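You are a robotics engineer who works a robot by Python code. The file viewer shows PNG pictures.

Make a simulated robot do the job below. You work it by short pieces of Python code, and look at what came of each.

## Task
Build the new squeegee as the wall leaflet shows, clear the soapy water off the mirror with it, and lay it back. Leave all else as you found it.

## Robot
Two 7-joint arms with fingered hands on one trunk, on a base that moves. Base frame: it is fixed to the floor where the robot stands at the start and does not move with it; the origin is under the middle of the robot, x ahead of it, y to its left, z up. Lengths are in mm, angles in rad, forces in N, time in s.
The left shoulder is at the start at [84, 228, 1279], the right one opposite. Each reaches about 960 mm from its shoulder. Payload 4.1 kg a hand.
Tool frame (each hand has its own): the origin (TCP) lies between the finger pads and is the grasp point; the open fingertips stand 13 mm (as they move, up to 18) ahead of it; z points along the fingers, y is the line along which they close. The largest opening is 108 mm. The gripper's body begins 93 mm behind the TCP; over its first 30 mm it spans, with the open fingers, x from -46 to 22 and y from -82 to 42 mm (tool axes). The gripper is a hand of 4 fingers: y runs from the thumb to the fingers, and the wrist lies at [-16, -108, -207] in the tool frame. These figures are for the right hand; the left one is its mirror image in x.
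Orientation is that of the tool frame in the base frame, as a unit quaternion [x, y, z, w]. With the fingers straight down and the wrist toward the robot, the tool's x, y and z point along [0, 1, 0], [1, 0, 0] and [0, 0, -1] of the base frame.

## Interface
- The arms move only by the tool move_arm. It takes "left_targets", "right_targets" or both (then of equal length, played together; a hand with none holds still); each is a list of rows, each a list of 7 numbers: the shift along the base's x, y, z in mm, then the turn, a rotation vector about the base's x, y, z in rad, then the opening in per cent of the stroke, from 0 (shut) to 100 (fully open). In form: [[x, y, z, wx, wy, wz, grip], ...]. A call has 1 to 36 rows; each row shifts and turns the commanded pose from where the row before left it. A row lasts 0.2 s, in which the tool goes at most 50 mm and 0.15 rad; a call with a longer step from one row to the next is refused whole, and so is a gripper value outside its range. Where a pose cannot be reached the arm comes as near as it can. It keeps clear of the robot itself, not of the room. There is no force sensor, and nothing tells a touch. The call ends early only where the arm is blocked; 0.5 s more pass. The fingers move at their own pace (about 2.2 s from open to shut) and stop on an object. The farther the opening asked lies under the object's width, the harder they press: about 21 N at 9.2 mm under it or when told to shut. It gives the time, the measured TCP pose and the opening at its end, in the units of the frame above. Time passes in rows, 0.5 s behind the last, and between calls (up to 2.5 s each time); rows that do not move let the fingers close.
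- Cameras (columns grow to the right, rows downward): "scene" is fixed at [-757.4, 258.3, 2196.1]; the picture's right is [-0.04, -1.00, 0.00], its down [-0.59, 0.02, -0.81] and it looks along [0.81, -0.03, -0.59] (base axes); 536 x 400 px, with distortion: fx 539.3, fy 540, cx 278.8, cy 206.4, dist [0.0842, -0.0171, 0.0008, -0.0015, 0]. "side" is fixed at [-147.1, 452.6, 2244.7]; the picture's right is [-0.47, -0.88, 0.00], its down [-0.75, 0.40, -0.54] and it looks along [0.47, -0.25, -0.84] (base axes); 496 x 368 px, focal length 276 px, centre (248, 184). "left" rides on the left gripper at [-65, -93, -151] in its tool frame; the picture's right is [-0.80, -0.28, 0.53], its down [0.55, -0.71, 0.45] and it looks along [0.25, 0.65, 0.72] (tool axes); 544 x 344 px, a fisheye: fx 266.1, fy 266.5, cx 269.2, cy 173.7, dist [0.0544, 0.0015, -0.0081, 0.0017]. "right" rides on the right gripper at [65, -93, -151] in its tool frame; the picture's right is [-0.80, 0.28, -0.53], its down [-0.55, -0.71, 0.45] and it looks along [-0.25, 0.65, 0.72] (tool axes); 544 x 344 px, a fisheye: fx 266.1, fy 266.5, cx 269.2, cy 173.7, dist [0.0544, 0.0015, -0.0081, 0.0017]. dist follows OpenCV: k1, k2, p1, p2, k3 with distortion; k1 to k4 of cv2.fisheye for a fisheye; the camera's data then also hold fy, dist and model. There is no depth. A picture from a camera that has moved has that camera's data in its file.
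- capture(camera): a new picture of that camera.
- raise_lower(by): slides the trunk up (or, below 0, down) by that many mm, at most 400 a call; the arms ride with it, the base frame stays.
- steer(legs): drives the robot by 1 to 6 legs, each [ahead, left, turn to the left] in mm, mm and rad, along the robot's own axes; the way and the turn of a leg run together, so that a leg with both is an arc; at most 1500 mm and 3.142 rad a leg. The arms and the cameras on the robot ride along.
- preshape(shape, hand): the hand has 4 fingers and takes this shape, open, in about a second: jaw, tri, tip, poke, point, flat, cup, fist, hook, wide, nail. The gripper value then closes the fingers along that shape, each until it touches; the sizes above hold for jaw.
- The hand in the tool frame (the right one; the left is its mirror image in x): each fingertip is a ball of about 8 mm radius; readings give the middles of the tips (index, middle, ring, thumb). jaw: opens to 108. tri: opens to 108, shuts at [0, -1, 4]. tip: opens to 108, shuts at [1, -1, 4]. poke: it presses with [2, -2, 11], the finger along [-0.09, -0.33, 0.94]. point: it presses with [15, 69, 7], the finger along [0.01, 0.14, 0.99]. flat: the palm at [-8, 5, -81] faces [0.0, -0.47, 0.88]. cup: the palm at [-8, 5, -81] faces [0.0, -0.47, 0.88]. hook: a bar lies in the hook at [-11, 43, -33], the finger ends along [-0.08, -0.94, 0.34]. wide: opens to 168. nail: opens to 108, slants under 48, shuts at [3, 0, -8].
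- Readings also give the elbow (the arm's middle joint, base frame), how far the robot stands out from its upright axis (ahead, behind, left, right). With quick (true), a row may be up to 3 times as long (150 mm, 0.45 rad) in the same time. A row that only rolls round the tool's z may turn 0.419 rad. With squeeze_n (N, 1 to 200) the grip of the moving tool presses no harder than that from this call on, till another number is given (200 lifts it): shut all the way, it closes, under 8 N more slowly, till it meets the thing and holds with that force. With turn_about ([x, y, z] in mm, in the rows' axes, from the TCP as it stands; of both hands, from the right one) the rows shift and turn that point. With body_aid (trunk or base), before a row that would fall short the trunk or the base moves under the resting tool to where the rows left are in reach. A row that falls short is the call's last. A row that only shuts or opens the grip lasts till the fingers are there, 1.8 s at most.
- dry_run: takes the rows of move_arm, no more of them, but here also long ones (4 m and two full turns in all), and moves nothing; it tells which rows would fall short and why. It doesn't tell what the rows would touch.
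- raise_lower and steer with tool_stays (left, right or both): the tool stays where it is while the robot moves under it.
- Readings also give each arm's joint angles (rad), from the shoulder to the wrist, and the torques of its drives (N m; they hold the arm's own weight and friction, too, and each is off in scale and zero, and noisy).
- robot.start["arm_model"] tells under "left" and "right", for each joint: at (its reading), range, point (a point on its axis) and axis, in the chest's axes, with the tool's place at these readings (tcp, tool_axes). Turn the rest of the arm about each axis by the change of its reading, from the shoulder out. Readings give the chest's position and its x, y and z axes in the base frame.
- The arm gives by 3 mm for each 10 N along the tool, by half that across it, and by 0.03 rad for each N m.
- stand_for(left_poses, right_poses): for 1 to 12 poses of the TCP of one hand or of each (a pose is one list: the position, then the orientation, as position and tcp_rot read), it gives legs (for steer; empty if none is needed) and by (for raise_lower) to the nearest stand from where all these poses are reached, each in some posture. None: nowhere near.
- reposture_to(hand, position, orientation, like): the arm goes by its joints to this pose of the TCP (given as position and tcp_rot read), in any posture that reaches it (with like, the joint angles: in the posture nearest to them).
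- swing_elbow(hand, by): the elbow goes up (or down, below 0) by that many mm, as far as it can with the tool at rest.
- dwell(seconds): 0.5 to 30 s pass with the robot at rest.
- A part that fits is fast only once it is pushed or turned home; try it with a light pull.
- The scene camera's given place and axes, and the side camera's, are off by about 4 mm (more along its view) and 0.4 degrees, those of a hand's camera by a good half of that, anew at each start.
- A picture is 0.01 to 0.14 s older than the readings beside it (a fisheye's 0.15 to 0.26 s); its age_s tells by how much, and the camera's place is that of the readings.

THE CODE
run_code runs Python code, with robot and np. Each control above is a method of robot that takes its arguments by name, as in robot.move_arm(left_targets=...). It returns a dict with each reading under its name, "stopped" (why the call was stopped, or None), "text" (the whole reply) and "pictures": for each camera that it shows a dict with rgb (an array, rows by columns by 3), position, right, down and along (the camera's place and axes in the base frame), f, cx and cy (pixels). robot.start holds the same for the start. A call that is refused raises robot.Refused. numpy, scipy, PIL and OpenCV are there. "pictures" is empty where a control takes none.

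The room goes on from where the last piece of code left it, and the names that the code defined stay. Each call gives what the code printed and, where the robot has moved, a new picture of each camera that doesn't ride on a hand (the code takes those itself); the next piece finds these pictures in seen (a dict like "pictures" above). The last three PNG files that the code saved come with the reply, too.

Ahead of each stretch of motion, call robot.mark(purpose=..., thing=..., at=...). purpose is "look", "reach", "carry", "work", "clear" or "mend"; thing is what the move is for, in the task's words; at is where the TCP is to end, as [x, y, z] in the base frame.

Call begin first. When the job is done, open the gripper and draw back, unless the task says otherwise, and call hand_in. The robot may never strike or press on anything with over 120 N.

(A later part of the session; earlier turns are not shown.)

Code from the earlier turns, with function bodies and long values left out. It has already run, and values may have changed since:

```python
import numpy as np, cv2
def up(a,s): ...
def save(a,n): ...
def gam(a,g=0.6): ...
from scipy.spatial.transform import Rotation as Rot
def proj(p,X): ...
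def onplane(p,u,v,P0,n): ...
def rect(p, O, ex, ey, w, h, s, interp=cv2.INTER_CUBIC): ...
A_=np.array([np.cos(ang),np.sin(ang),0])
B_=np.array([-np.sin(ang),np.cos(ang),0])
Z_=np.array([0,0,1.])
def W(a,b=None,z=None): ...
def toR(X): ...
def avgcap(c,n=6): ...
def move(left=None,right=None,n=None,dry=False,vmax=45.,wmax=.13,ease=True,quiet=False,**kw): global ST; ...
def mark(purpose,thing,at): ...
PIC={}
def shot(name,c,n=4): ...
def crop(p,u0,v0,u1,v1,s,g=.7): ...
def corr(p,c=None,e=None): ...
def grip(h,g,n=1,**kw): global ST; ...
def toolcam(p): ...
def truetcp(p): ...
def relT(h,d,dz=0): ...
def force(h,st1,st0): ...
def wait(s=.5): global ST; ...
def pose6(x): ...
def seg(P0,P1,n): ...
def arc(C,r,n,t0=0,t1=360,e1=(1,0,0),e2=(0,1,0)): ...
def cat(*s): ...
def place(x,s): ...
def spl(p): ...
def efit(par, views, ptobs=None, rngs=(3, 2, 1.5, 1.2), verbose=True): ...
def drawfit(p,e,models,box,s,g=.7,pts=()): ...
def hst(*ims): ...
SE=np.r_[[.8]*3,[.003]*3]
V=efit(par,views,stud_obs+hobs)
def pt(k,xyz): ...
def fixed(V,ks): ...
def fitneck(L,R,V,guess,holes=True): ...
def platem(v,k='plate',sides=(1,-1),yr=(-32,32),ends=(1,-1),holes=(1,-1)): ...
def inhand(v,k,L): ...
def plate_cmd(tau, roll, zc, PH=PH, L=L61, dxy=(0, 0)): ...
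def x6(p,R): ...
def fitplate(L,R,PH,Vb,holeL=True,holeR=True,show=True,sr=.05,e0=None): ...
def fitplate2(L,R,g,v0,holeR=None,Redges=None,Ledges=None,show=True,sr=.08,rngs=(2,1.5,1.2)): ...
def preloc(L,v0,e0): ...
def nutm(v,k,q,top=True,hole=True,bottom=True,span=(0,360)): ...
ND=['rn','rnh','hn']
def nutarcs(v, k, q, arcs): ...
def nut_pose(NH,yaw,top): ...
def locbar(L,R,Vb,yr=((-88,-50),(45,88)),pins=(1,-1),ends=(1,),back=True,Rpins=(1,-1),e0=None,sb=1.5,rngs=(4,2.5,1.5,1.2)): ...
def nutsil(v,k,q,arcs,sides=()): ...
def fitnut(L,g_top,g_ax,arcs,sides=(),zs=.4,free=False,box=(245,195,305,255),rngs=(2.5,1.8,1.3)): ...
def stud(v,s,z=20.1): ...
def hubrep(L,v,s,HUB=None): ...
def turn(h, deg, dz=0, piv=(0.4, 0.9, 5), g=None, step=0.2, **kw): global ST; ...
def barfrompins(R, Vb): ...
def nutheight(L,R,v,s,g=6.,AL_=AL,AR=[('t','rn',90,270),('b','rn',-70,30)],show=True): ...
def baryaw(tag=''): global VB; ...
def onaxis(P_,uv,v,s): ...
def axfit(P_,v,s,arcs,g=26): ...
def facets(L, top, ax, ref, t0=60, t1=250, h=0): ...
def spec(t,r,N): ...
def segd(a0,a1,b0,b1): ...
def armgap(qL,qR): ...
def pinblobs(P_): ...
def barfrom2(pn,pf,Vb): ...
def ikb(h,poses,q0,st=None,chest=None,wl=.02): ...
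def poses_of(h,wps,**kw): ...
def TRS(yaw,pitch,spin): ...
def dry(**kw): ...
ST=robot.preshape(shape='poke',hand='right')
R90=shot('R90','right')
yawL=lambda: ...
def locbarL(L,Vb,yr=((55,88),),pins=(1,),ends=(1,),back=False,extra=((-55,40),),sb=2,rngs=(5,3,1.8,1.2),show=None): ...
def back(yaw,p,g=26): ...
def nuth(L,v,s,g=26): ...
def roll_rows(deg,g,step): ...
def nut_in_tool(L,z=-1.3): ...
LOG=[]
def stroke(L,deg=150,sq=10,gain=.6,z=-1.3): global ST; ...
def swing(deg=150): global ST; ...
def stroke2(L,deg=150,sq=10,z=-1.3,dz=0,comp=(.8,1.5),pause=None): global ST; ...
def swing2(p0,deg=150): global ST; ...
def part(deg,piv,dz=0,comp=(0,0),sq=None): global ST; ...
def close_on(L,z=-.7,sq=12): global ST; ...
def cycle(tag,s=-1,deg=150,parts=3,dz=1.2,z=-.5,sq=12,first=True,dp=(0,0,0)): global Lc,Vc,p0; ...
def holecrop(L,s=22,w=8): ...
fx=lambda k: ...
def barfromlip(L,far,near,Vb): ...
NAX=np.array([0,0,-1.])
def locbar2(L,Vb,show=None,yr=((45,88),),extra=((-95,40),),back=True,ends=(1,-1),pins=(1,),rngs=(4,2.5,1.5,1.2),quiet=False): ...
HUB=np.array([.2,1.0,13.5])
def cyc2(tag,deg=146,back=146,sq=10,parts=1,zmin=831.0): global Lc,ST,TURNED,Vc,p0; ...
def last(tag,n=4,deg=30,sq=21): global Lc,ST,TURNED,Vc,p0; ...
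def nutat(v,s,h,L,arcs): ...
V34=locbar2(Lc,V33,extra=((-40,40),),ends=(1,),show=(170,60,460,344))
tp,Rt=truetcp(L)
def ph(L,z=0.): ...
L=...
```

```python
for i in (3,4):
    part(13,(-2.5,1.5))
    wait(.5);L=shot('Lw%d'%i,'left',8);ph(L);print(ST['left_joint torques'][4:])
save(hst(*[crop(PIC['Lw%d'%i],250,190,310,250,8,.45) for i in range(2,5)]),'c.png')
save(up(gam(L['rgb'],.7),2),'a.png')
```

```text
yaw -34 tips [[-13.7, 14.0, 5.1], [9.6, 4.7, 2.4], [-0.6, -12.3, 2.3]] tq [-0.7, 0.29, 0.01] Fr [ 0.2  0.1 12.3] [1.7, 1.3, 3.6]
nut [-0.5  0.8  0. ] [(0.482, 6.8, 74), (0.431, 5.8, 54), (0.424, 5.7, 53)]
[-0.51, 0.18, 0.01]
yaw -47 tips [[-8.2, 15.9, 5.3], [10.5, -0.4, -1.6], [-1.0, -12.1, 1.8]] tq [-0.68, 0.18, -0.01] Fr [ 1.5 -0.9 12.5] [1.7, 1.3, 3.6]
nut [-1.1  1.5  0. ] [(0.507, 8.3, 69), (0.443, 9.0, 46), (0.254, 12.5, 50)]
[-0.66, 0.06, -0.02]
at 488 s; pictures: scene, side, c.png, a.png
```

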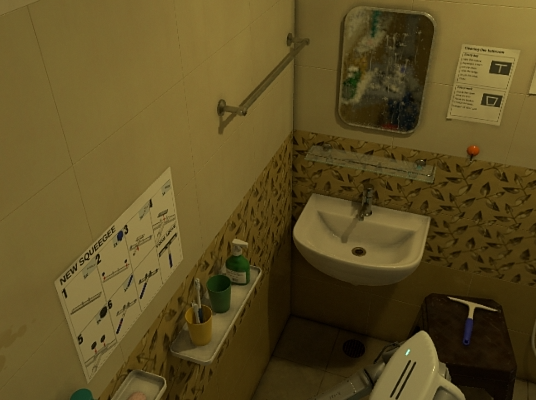

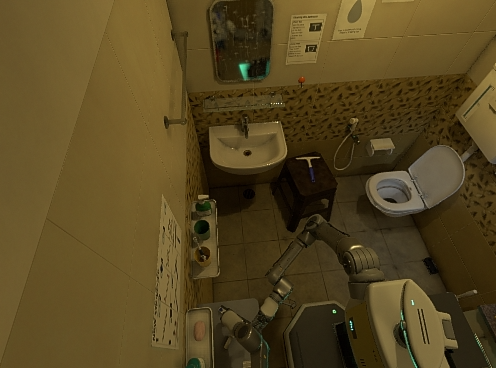

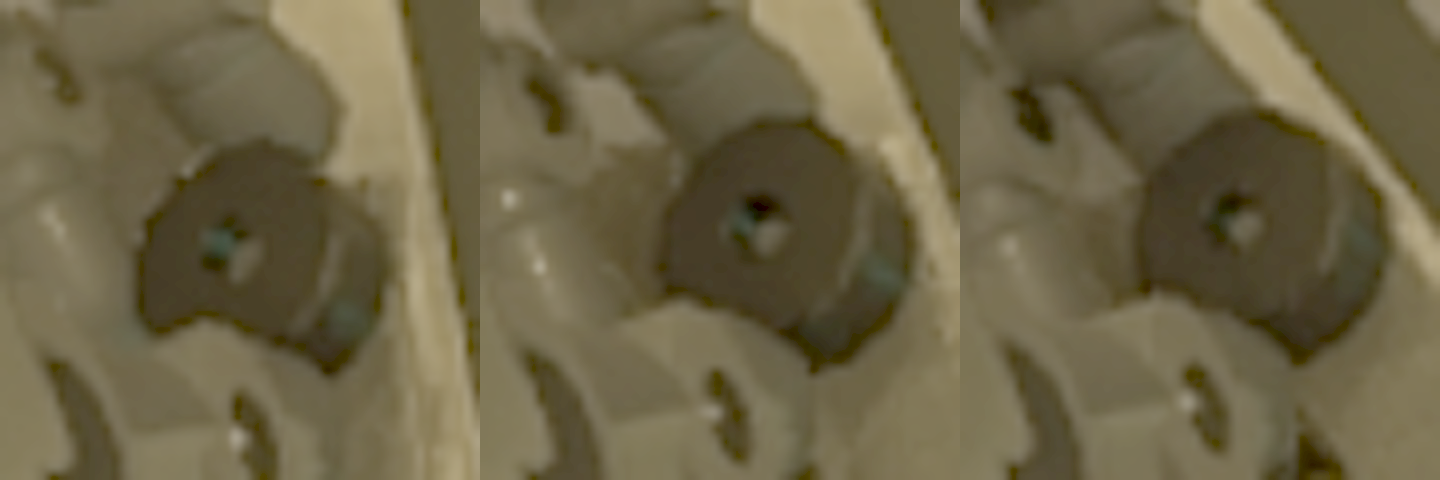

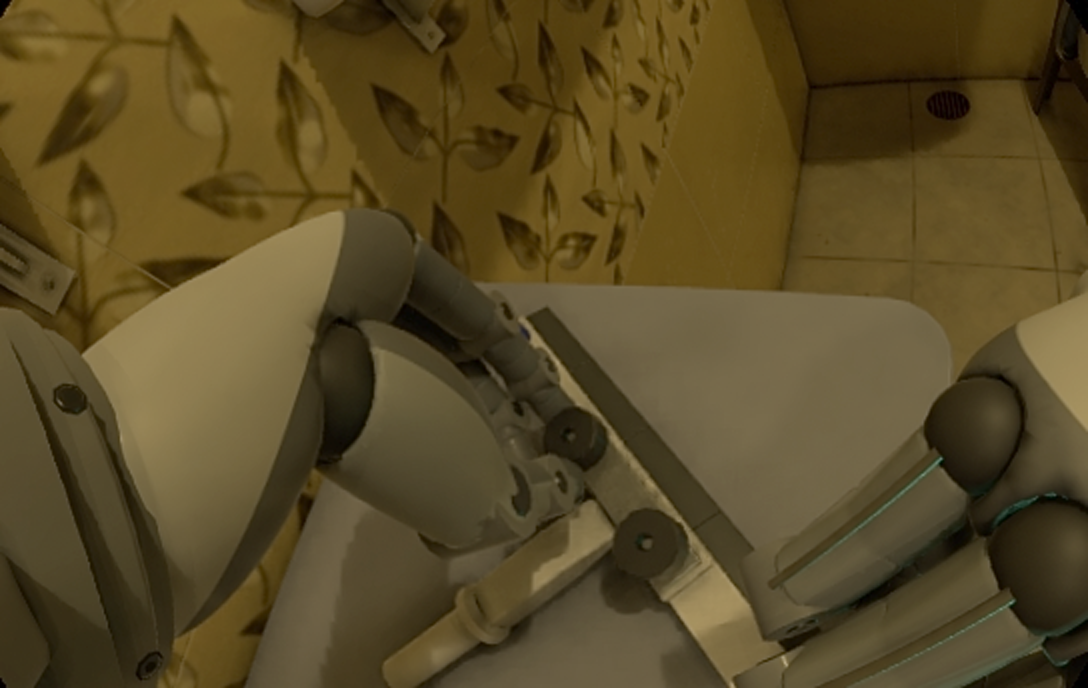

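```python
def ph2(L,uv,z=0.,rs=((60,250),(100,230),(130,270),(0,200))):
    tp,Rt=truetcp(L);tc=toolcam(L);nt=onplane(tc,*uv,[0,0,z],[0,0,1])
    nh,v,im=fitnut(L,nt,np.array([0,0,-1.]),ARC,box=(250,185,320,255))
    top=tp+Rt@nh[0];out=[]
    for t0,t1 in rs:
        t,r=facets(L,top,Z_,A_,t0,t1)
        out.append(spec(t,r,14)+(len(t),))
    print('nut',toR(top).round(1),out);return im
```

```text
at 488 s; pictures: none, as the robot has not moved
```

```python
ARC=[('t','rn',70,250),('t','rnh',0,359)]
uvs=[(250+198/8,195+240/8),(250+(690-480)/8,195+228/8),(250+(1190-960)/8,195+210/8),(250+(763-480)/8,190+225/8),(250+(1235-960)/8,190+220/8)]
ims=[ph2(PIC['Lw%d'%i],uvs[i]) for i in range(5)]
save(hst(*ims[:3]),'a.png');save(hst(*ims[3:]),'b.png')
```

```text
top [-0.21, 0.8, 0.0] axis [-0.029, 0.031, -0.999] hub [0.22, 0.35, 14.69] [10.38, 2.87, 10.47]
nut [-149.3  417.2  831.5] [(0.116, 12.5, 95), (0.153, -12.8, 65), (0.086, -10.4, 70), (0.126, 12.2, 97)]
top [-2.5, 1.02, -0.03] axis [-0.067, 0.049, -0.997] hub [-1.52, 0.3, 14.62] [10.38, 2.87, 10.47]
nut [-147.7  418.3  831.5] [(0.04, 5.6, 95), (0.074, -10.7, 65), (0.049, -5.3, 68), (0.054, 8.8, 99)]
top [-4.45, 1.06, -0.14] axis [-0.039, 0.069, -0.997] hub [-3.88, 0.04, 14.52] [10.38, 2.87, 10.47]
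nut [-143.7  416.7  830.8] [(0.15, 7.5, 93), (0.172, 8.4, 65), (0.138, 7.9, 70), (0.112, 7.4, 97)]
top [-9.25, 0.89, -0.09] axis [-0.039, 0.068, -0.997] hub [-8.68, -0.1, 14.57] [10.38, 2.87, 10.47]
nut [-140.8  413.3  832.4] [(0.142, 5.8, 95), (0.147, 6.6, 65), (0.115, 6.2, 69), (0.142, 5.3, 100)]
top [-9.12, 1.68, -0.1] axis [-0.04, 0.024, -0.999] hub [-8.53, 1.32, 14.58] [10.38, 2.87, 10.47]
nut [-141.8  412.8  831.6] [(0.06, 5.9, 90), (0.08, 5.1, 64), (0.151, 8.6, 67), (0.12, 4.9, 92)]
at 488 s; pictures: a.png, b.png
```

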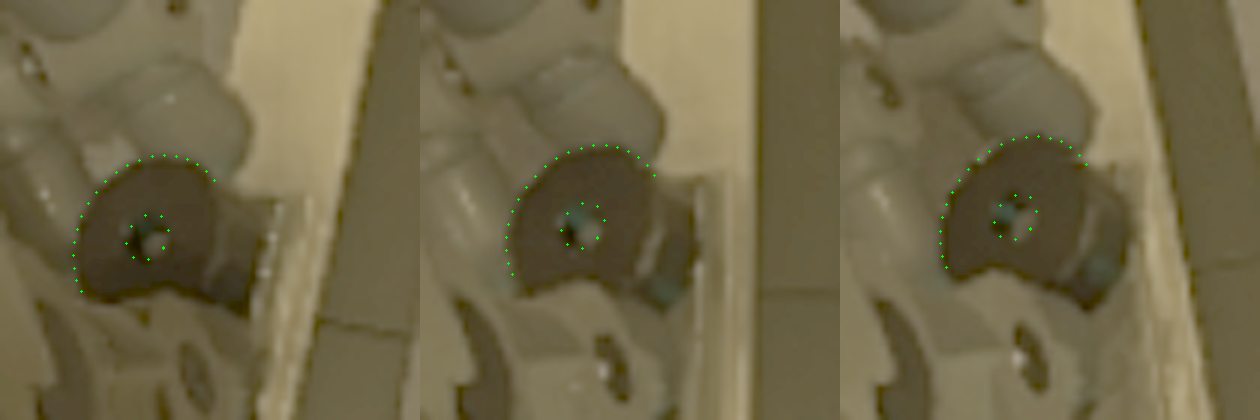

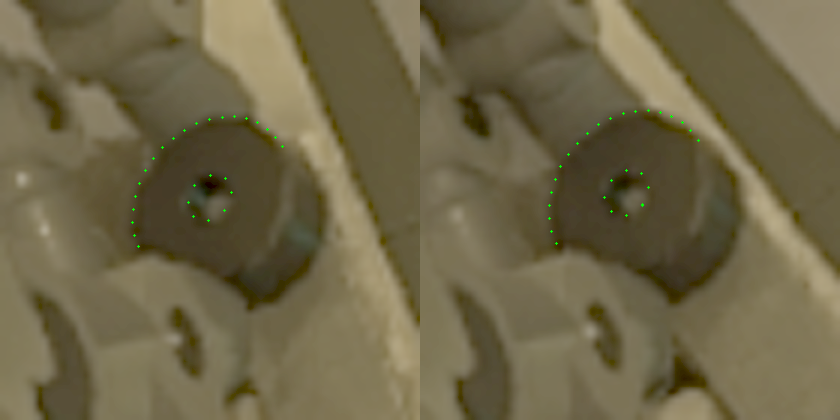

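```python
for l in LOG:
    q=Rot.from_quat(l['left_tcp_rot']).as_matrix();y=np.degrees(np.arctan2(-toR(q[:,1])[0],toR(q[:,1])[1]))
    print(l['clock'],round(y),toR(np.array(l['left_position'])).round(1),l['left_joint torques'][4:],[l['left_fingertips'][i] for i in (0,1,3)])
print([(k,p['st']['clock']) for k,p in PIC.items() if 'st' in p and p['st']['clock']>300])
```

```text
247.0 -84 [-174.5  395.6  831.9] [-0.02, 1.63, 0.25] [[-10.5, 15.6, 5.3], [9.0, 10.2, 3.4], [0.7, -15.5, 2.5]]
256.2 -84 [-173.3  394.5  830.1] [0.03, 0.63, 0.09] [[-8.7, 12.6, 4.3], [9.3, 9.7, 4.0], [1.5, -17.9, 3.1]]
265.2 -84 [-175.6  390.9  831. ] [0.15, 0.17, 0.07] [[-11.2, 11.5, 5.5], [9.1, 12.1, 3.8], [0.5, -17.8, 2.8]]
276.4 -84 [-178.7  389.6  834.1] [0.1, 0.45, 0.13] [[-9.6, 14.0, 5.4], [10.0, 12.7, 3.7], [0.0, -16.6, 2.8]]
284.5 16 [-179.   389.5  830.9] [-1.3, -0.64, 0.13] [[-10.1, 14.1, 4.3], [10.1, 12.5, 4.1], [-1.2, -16.2, 3.2]]
286.3 -34 [-178.9  389.3  832.8] [-0.83, 0.05, 0.13] [[-10.1, 14.1, 4.3], [10.1, 12.5, 4.1], [-1.2, -16.2, 3.2]]
288.2 -84 [-178.   391.3  833. ] [0.22, 0.23, 0.11] [[-8.6, 15.3, 4.2], [10.1, 12.5, 4.1], [0.8, -16.0, 3.1]]
295.8 17 [-177.1  389.7  832.6] [-0.99, -0.37, 0.03] [[-10.5, 13.1, 4.1], [9.6, 11.0, 4.3], [-0.7, -17.1, 2.8]]
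298.2 -34 [-177.5  390.4  833.3] [-0.84, 0.0, 0.09] [[-10.5, 13.1, 4.1], [9.6, 11.0, 4.3], [-0.7, -17.1, 2.8]]
299.9 -84 [-177.6  390.8  835.8] [0.12, 0.53, 0.17] [[-10.5, 13.1, 4.1], [10.8, 9.6, 4.1], [-0.7, -17.1, 2.8]]
307.9 16 [-176.   388.   833.3] [-1.44, -0.68, 0.14] [[-8.2, 14.1, 4.4], [10.5, 12.8, 3.9], [0.8, -16.1, 3.0]]
309.7 -33 [-176.   387.5  832.9] [-0.94, -0.12, 0.04] [[-8.2, 14.1, 4.4], [10.5, 12.8, 3.9], [0.1, -15.2, 2.4]]
311.5 -84 [-177.4  386.6  835.7] [0.05, 1.16, 0.2] [[-8.2, 14.1, 4.4], [10.5, 12.8, 3.9], [0.1, -15.2, 2.4]]
319.5 17 [-177.3  387.5  834.1] [-0.78, -0.48, -0.01] [[-10.3, 11.8, 4.4], [9.2, 9.9, 4.0], [0.1, -17.7, 2.1]]
321.3 -33 [-174.8  386.9  834.2] [-0.85, 0.07, -0.05] [[-10.0, 12.2, 4.9], [9.2, 9.5, 4.2], [-0.2, -18.5, 3.8]]
323.0 -84 [-173.3  387.2  838.9] [0.06, 0.35, -0.07] [[-10.4, 10.7, 3.8], [11.5, 0.2, -0.5], [-1.2, -9.6, 1.0]]
331.9 -47 [-175.   386.5  830.4] [-0.68, 0.14, 0.11] [[-9.0, 15.3, 3.5], [10.1, 9.7, 3.0], [-0.1, -15.4, 2.5]]
333.5 -63 [-171.6  385.8  830.4] [-0.33, 0.44, -0.07] [[-8.9, 15.3, 5.6], [9.7, 8.3, 2.8], [0.5, -14.8, 1.8]]
335.1 -81 [-172.5  387.6  829.8] [-0.23, 0.88, -0.05] [[-9.9, 15.8, 5.9], [8.9, 7.8, 3.0], [0.5, -14.8, 1.8]]
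358.3 -5 [-147.5  423.3  833.3] [-0.62, -0.12, 0.01] [[-9.0, 15.0, 4.3], [8.9, 12.0, 3.7], [-0.1, -14.5, 2.3]]
360.6 -75 [-147.   424.4  832.1] [0.02, 0.89, 0.14] [[-9.0, 15.0, 4.3], [9.1, 12.9, 4.3], [-0.1, -14.5, 2.3]]
456.2 36 [-140.   412.   827.4] [-1.17, -0.49, 0.11] [[-9.6, 6.9, 4.1], [11.1, -4.6, -1.2], [-2.6, 0.4, 0.8]]
457.5 7 [-140.7  412.6  826.5] [-1.1, -0.28, 0.18] [[-9.6, 6.9, 4.1], [9.9, -5.1, -0.7], [-2.6, 0.4, 0.8]]
458.8 -24 [-138.9  414.   827.3] [-1.04, 0.03, 0.12] [[-9.6, 6.9, 4.1], [9.9, -5.1, -0.7], [-2.6, 0.4, 0.8]]
460.1 -54 [-140.4  413.9  828.2] [-0.54, 0.26, 0.08] [[-9.6, 6.9, 4.1], [9.9, -5.1, -0.7], [-2.6, 0.4, 0.8]]
472.7 -30 [-147.   419.2  829.7] [-0.88, 0.06, 0.0] [[-10.4, 10.7, 3.7], [9.7, 8.7, 3.6], [0.7, -19.2, 3.3]]
473.8 -50 [-146.4  419.   830. ] [-0.78, 0.07, -0.06] [[-10.4, 10.7, 3.7], [10.1, 8.1, 4.7], [0.7, -19.2, 3.3]]
474.9 -70 [-145.2  419.1  831.4] [-0.32, 0.45, -0.04] [[-8.5, 10.0, 5.1], [8.5, 9.1, 4.3], [0.7, -19.2, 3.3]]
483.0 -8 [-149.   417.   830.4] [-1.26, 0.0, 0.12] [[-10.4, 14.3, 5.6], [10.3, 8.0, 3.5], [0.6, -15.3, 3.2]]
484.8 -20 [-148.4  417.1  830.6] [-1.18, -0.08, 0.01] [[-10.9, 13.6, 5.1], [10.0, 5.7, 2.0], [-0.1, -15.2, 3.0]]
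486.2 -33 [-149.2  417.2  829.9] [-0.7, 0.29, 0.01] [[-13.7, 14.0, 5.1], [9.6, 4.7, 2.4], [-0.6, -12.3, 2.3]]
487.8 -46 [-148.9  419.2  830.6] [-0.68, 0.18, -0.01] [[-8.2, 15.9, 5.3], [10.5, -0.4, -1.6], [-1.0, -12.1, 1.8]]
[('LA6', 304.3), ('LP60', 307.9), ('RP60', 307.9), ('LP61', 309.7), ('RP61', 309.7), ('LP62', 311.5), ('RP62', 311.5), ('Lz6', 311.5), ('LA7', 315.7), ('LP70', 319.5), ('RP70', 319.5), ('LP71', 321.3), ('RP71', 321.3), ('LP72', 323.0), ('RP72', 323.0), ('Lz7', 323.0), ('L96', 326.9), ('R96', 326.9), ('L97', 330.8), ('L980', 332.4), ('L981', 334.0), ('L99', 335.6), ('R99', 335.6), ('L100', 341.1), ('L101', 343.1), ('L102', 345.3), ('L103', 350.7), ('L104', 352.6), ('L105', 354.4), ('L106', 356.0), ('L107', 360.6), ('LB0', 364.8), ('LBe0', 369.7), ('LB1', 374.2), ('LBe1', 379.4), ('LB2', 384.0), ('LBe2', 388.8), ('LB3', 393.4), ('LBe3', 398.3), ('LB4', 402.9), ('LBe4', 407.9), ('LB5', 412.4), ('LBe5', 418.0), ('LB6', 422.4), ('LBe6', 427.8), ('LB7', 432.4), ('LBe7', 438.1), ('LB8', 442.9), ('LBe8', 448.2), ('LB9', 452.6), ('Lt', 471.5), ('Lt90', 456.2), ('Lt91', 457.5), ('Lt92', 458.8), ('Lt93', 460.1), ('L110', 460.1), ('R110', 460.1), ('L111', 463.9), ('L112', 466.5), ('L113', 469.4), ('R113', 469.4), ('Lu0', 472.7), ('Lu1', 473.8), ('Lu2', 474.9), ('Lq', 474.9), ('Lv', 479.7), ('L200', 479.7), ('S200', 479.7), ('Lw0', 482.1), ('Lw1', 483.6), ('Lw2', 485.3), ('Lw3', 486.8), ('Lw4', 488.3)]
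at 488 s; pictures: none, as the robot has not moved
```

```python
print([(k,p['st']['clock'] if 'st' in p else None) for k,p in PIC.items() if not('st' in p and p['st']['clock']>200)])
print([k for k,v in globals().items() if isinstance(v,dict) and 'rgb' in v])
Sc=avgcap('scene',12)
save(rect(Sc,W(-80,586,1480),A_,-Z_,560,400,2.5),'a.png')
save(up(gam(PIC['L100']['rgb'],.7),2),'b.png');save(up(gam(PIC['L66']['rgb'],.7),2),'c.png')
```

```text
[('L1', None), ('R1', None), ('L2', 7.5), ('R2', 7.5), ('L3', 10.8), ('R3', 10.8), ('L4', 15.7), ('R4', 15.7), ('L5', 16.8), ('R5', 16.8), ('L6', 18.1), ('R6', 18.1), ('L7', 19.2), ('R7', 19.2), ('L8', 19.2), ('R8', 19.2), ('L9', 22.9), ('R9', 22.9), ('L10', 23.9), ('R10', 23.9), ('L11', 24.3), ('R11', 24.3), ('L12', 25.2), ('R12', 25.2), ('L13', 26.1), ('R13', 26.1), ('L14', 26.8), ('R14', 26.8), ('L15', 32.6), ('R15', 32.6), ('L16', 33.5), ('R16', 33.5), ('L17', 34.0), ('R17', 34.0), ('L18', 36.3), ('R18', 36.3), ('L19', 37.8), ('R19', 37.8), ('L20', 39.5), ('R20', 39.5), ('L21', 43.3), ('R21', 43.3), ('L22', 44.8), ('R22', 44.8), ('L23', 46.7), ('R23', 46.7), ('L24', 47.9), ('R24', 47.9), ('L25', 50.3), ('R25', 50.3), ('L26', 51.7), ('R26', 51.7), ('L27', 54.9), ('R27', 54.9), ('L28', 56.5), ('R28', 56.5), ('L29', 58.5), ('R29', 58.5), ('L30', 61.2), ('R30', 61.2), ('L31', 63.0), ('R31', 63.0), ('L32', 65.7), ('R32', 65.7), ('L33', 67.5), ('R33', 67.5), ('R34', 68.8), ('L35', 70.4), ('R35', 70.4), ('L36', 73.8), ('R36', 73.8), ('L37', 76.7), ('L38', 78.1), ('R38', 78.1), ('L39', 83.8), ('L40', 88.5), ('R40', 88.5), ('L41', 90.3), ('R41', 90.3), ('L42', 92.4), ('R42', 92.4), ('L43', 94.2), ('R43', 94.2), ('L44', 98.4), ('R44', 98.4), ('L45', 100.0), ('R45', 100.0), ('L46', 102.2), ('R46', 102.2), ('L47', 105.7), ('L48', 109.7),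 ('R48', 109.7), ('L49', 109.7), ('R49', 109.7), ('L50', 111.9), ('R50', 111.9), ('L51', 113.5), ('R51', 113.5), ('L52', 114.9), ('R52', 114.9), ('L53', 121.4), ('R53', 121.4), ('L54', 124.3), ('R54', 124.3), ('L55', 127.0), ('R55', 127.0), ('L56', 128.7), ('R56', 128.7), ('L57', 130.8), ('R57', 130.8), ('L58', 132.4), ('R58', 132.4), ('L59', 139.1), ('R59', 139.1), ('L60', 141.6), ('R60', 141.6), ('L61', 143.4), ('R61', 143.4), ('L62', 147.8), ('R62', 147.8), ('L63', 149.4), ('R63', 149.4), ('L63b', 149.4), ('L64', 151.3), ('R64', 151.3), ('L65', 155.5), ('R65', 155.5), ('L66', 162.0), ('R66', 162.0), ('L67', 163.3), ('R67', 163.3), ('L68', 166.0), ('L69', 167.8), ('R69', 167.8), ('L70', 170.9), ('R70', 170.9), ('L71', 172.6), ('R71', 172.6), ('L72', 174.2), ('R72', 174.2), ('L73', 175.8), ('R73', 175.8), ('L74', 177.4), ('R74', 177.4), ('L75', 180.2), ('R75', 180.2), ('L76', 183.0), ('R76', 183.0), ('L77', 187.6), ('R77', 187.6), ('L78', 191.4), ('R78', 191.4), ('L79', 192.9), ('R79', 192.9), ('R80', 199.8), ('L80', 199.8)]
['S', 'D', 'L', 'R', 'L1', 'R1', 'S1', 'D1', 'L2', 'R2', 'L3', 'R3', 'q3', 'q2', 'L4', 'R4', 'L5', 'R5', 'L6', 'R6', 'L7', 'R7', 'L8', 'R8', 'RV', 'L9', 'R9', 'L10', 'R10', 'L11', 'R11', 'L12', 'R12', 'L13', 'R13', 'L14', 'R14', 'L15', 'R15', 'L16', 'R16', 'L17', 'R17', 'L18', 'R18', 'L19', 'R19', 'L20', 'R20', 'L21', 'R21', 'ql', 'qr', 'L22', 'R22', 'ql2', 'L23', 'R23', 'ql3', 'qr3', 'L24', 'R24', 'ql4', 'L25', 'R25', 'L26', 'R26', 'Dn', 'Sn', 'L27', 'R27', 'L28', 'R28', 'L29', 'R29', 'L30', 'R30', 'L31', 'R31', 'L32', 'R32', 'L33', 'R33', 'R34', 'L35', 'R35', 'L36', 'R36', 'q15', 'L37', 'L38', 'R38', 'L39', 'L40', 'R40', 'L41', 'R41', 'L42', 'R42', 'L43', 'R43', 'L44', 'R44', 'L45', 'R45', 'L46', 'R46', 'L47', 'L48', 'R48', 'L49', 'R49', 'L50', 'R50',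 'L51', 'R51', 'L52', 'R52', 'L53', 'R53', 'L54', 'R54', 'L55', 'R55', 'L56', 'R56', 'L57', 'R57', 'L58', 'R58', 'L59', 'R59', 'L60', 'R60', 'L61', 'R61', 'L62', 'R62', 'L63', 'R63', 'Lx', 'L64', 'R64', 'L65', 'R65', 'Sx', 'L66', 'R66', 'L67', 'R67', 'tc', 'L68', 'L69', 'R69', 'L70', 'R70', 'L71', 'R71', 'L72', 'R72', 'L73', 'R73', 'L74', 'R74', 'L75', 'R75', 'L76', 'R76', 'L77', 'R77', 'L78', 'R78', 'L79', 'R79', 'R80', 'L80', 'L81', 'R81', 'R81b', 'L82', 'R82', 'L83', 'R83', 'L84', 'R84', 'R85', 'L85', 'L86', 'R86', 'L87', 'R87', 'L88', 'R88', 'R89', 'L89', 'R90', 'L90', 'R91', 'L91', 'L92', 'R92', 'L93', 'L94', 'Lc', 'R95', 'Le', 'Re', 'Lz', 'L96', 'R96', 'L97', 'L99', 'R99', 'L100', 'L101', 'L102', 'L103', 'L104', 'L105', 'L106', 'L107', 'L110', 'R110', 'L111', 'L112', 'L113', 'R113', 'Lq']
at 488 s; pictures: a.png, b.png, c.png
```

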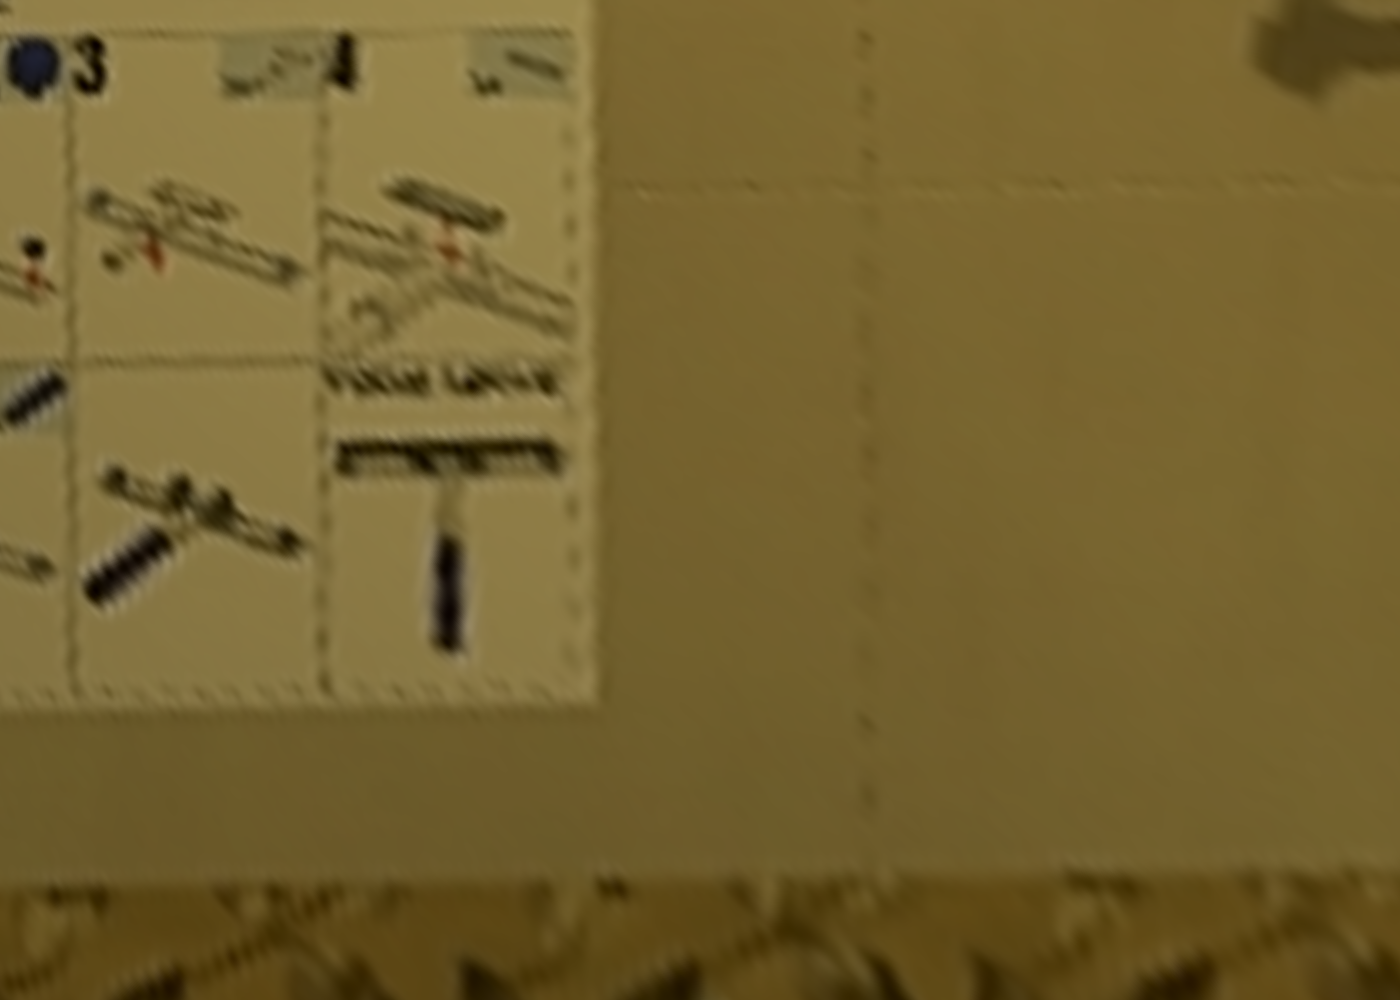

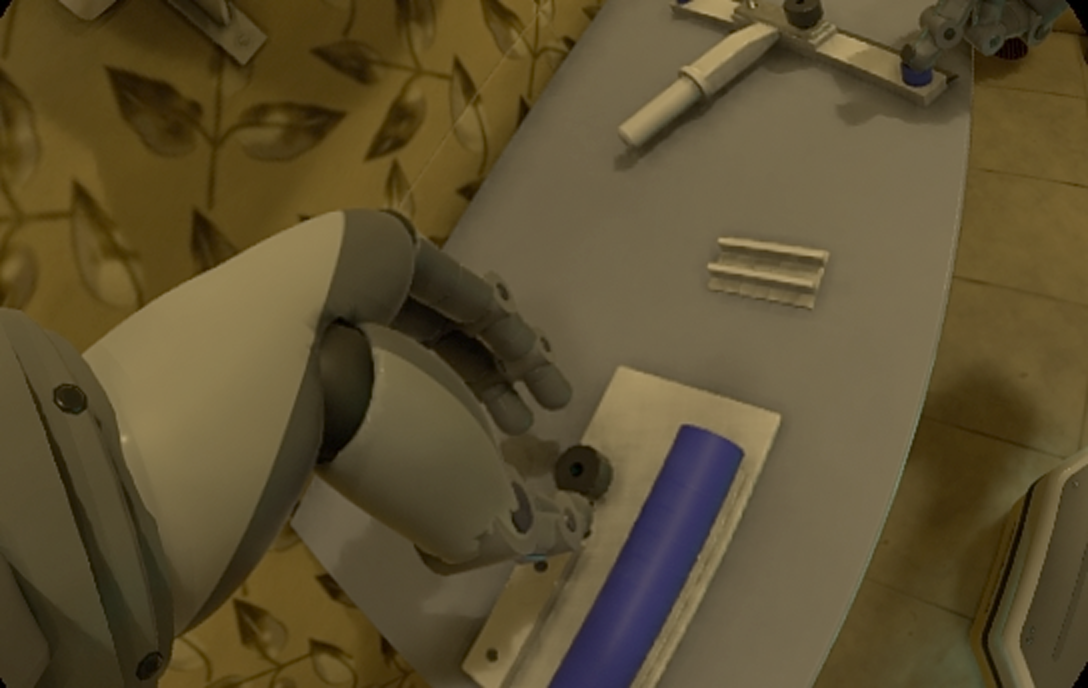

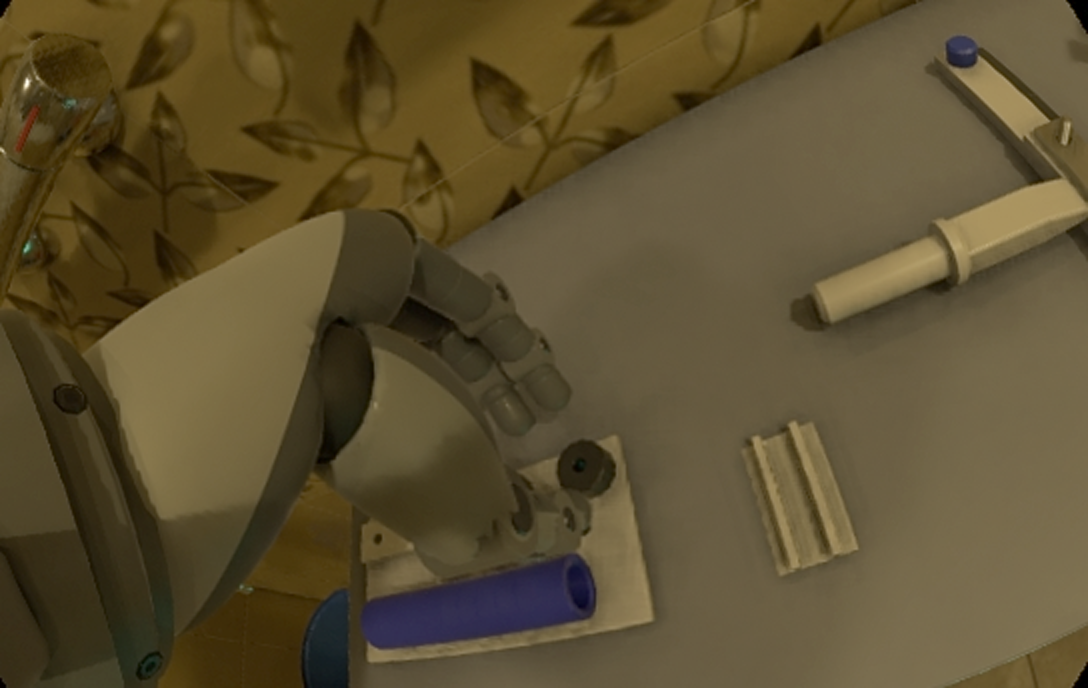

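```python
c6=W(-90,586,1265);res=[]
for k,p in PIC.items():
    if 'hand' not in p: continue
    q=corr(p);d=c6-q['position']
    if d@q['along']<=0: continue
    uv=proj(q,c6)
    if 20<uv[0]<524 and 15<uv[1]<330:
        J=np.stack([proj(q,c6+A_)-uv,proj(q,c6+Z_)-uv]);res.append((round(float(np.sqrt(abs(np.linalg.det(J)))),2),k,uv.round()))
print(sorted(res,key=lambda r:-r[0])[:12])
rs=sorted(res,key=lambda r:-r[0])[:2]
save(gam(rect(Sc,W(-290,586,1530),A_,-Z_,460,340,3),.8),'c.png')
for r,n in zip(rs,'ab'): save(gam(rect(corr(PIC[r[1]]),W(-290,586,1530),A_,-Z_,460,340,3),.8),n+'.png')
```

```text
[(0.58, 'R1', array([233.,  64.])), (0.41, 'R89', array([438.,  94.])), (0.41, 'R90', array([467.,  82.])), (0.41, 'R91', array([467.,  79.])), (0.41, 'R92', array([465.,  82.])), (0.41, 'R95', array([466.,  79.])), (0.41, 'R113', array([469.,  88.])), (0.4, 'RE3', array([467.,  84.])), (0.4, 'RP0', array([467.,  82.])), (0.4, 'RP1', array([467.,  82.])), (0.4, 'RP2', array([467.,  82.])), (0.4, 'RP50', array([467.,  82.]))]
at 488 s; pictures: c.png, a.png, b.png
```

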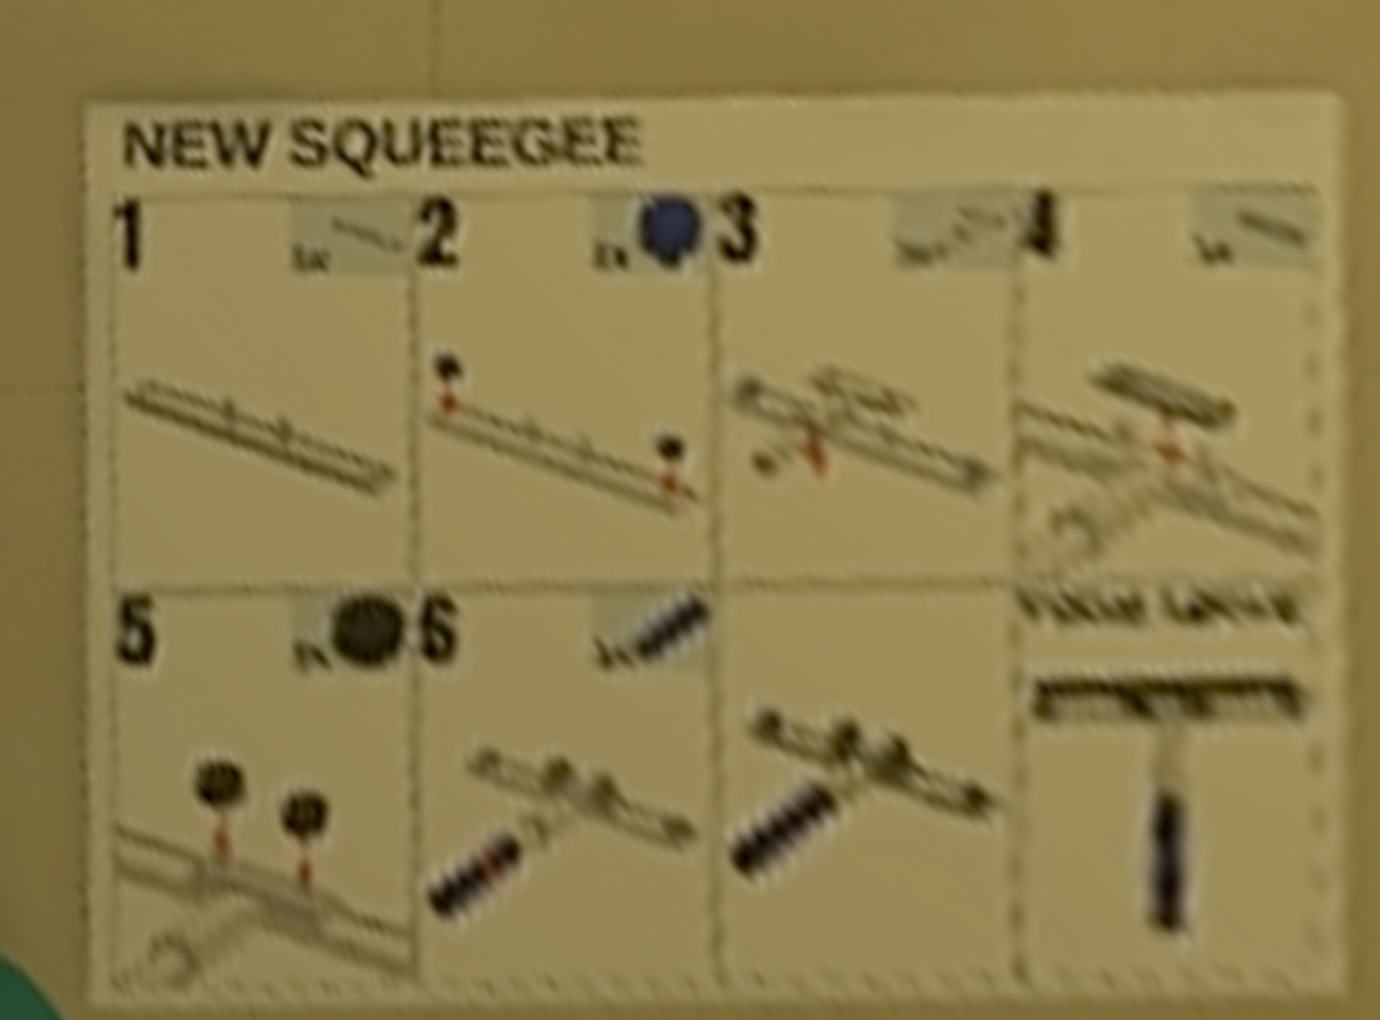

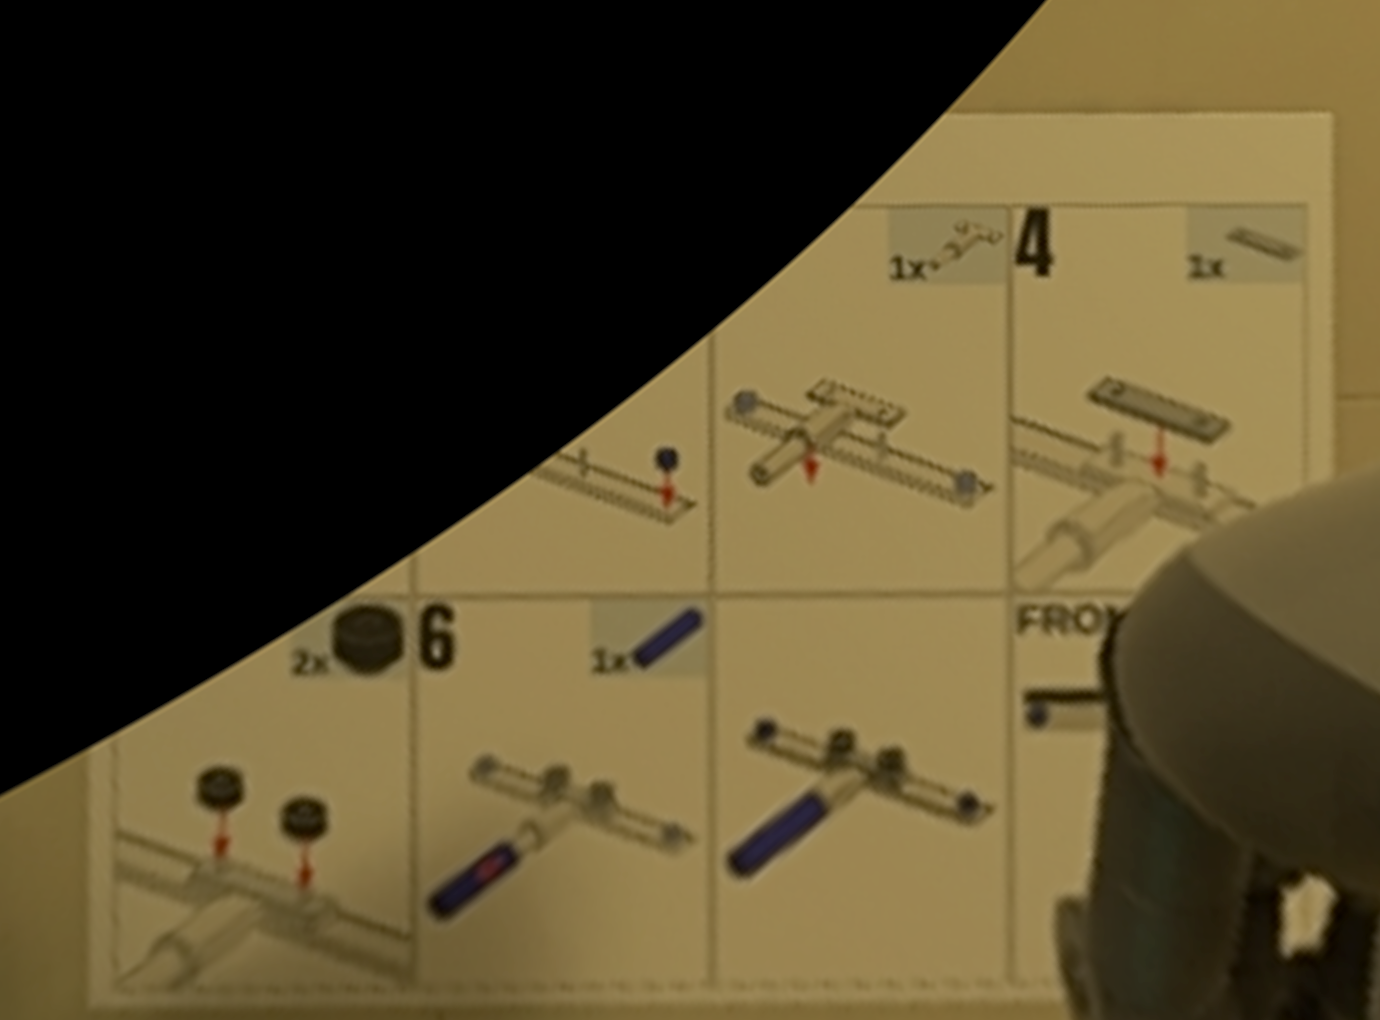

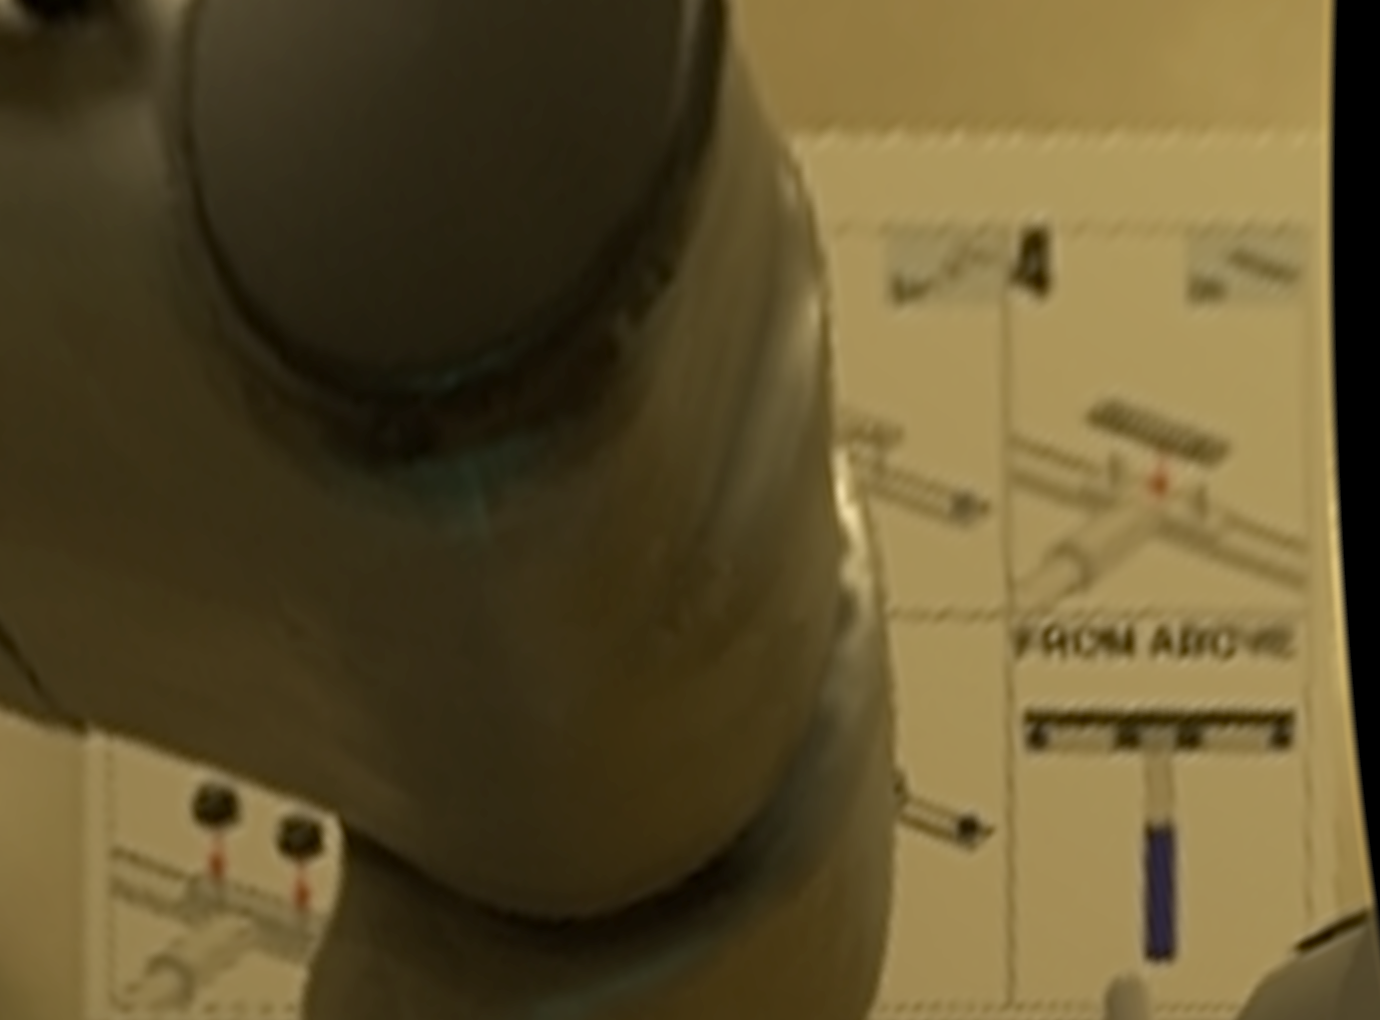

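```python
def cylsil(x,q,r,xr,sides=(1,-1),c=(0,0),n=None):
    p,R=pose6(x);d=R.T@(q['position']-p)-[0,c[0],c[1]];th=np.arctan2(d[2],d[1]);S=[]
    for i,s in enumerate(sides):
        a=th+s*np.arccos(r/np.hypot(d[1],d[2]));x0,x1=xr[i] if np.ndim(xr)==2 else xr
        S.append(seg((x0,c[0]+r*np.cos(a),c[1]+r*np.sin(a)),(x1,c[0]+r*np.cos(a),c[1]+r*np.sin(a)),n or int(abs(x1-x0)/3)+2))
    return place(x,cat(*S))
def cylend(x,q,r,xe,t0=-80,t1=80,c=(0,0),n=None):
    p,R=pose6(x);d=R.T@(q['position']-p)-[0,c[0],c[1]];th=np.degrees(np.arctan2(d[2],d[1]))
    return place(x,arc((xe,c[0],c[1]),r,n or int((t1-t0)/12)+1,th+t0,th+t1,(0,1,0),(0,0,1)))
La,Lb=PIC['L66'],PIC['L100']
print('e' in La,'e' in Lb)
par=dict(e1=(La.get('e',np.zeros(6)),SE),e2=(Lb.get('e',np.zeros(6)),SE),g=(np.array([-411.5,354,816.5,0,0,0]),np.r_[3,3,2,1e-4,.01,.05]),rg=(12.,1),rb=(8.,1),lg=(108.,3))
m1=lambda v:(lambda q:cat(cylsil(v['g'],q,v['rg'],((-100,-3),(-100,-3))),cylend(v['g'],q,v['rg'],0,110,250),cylend(v['g'],q,v['rb'],0,0,359),cylend(v['g'],q,v['rg'],-v['lg'],-60,60)))(corr(La,None,v['e1']))
m2=lambda v:(lambda q:cat(cylsil(v['g'],q,v['rg'],(-75,-3)),cylend(v['g'],q,v['rg'],0,-70,70)))(corr(Lb,None,v['e2']))
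VG=efit(par,[(La,'e1',m1),(Lb,'e2',m2)],rngs=(4,3,2,1.5))
save(drawfit(La,VG['e1'],[m1(VG)[0]],(165,230,335,340),7),'a.png');save(drawfit(Lb,VG['e2'],[m2(VG)[0]],(225,175,400,344),6),'b.png')
save(up(gam(rect(corr(La,None,VG['e1']),W(-560,440,803),A_,-B_,200,130,3),.7),2),'c.png')
```

```text
True True
rms px 0.36 n [(118, 121), (64, 64)]
  e1 [ 0.89  0.42  1.26 -0.03 -0.02  0.16] +- [0.73 0.65 1.29 0.19 0.2  0.21]
  e2 [-0.2   0.79 -1.5   0.1   0.06 -0.25] +- [0.73 0.64 1.21 0.18 0.18 0.2 ]
  g [-411.96  353.97  816.03   -0.      1.79    0.75] +- [0.64 0.72 1.45 0.01 0.46 0.24]
  rg [12.34] +- [0.1]
  rb [12.14] +- [0.16]
  lg [102.48] +- [1.04]
at 488 s; pictures: a.png, b.png, c.png
```

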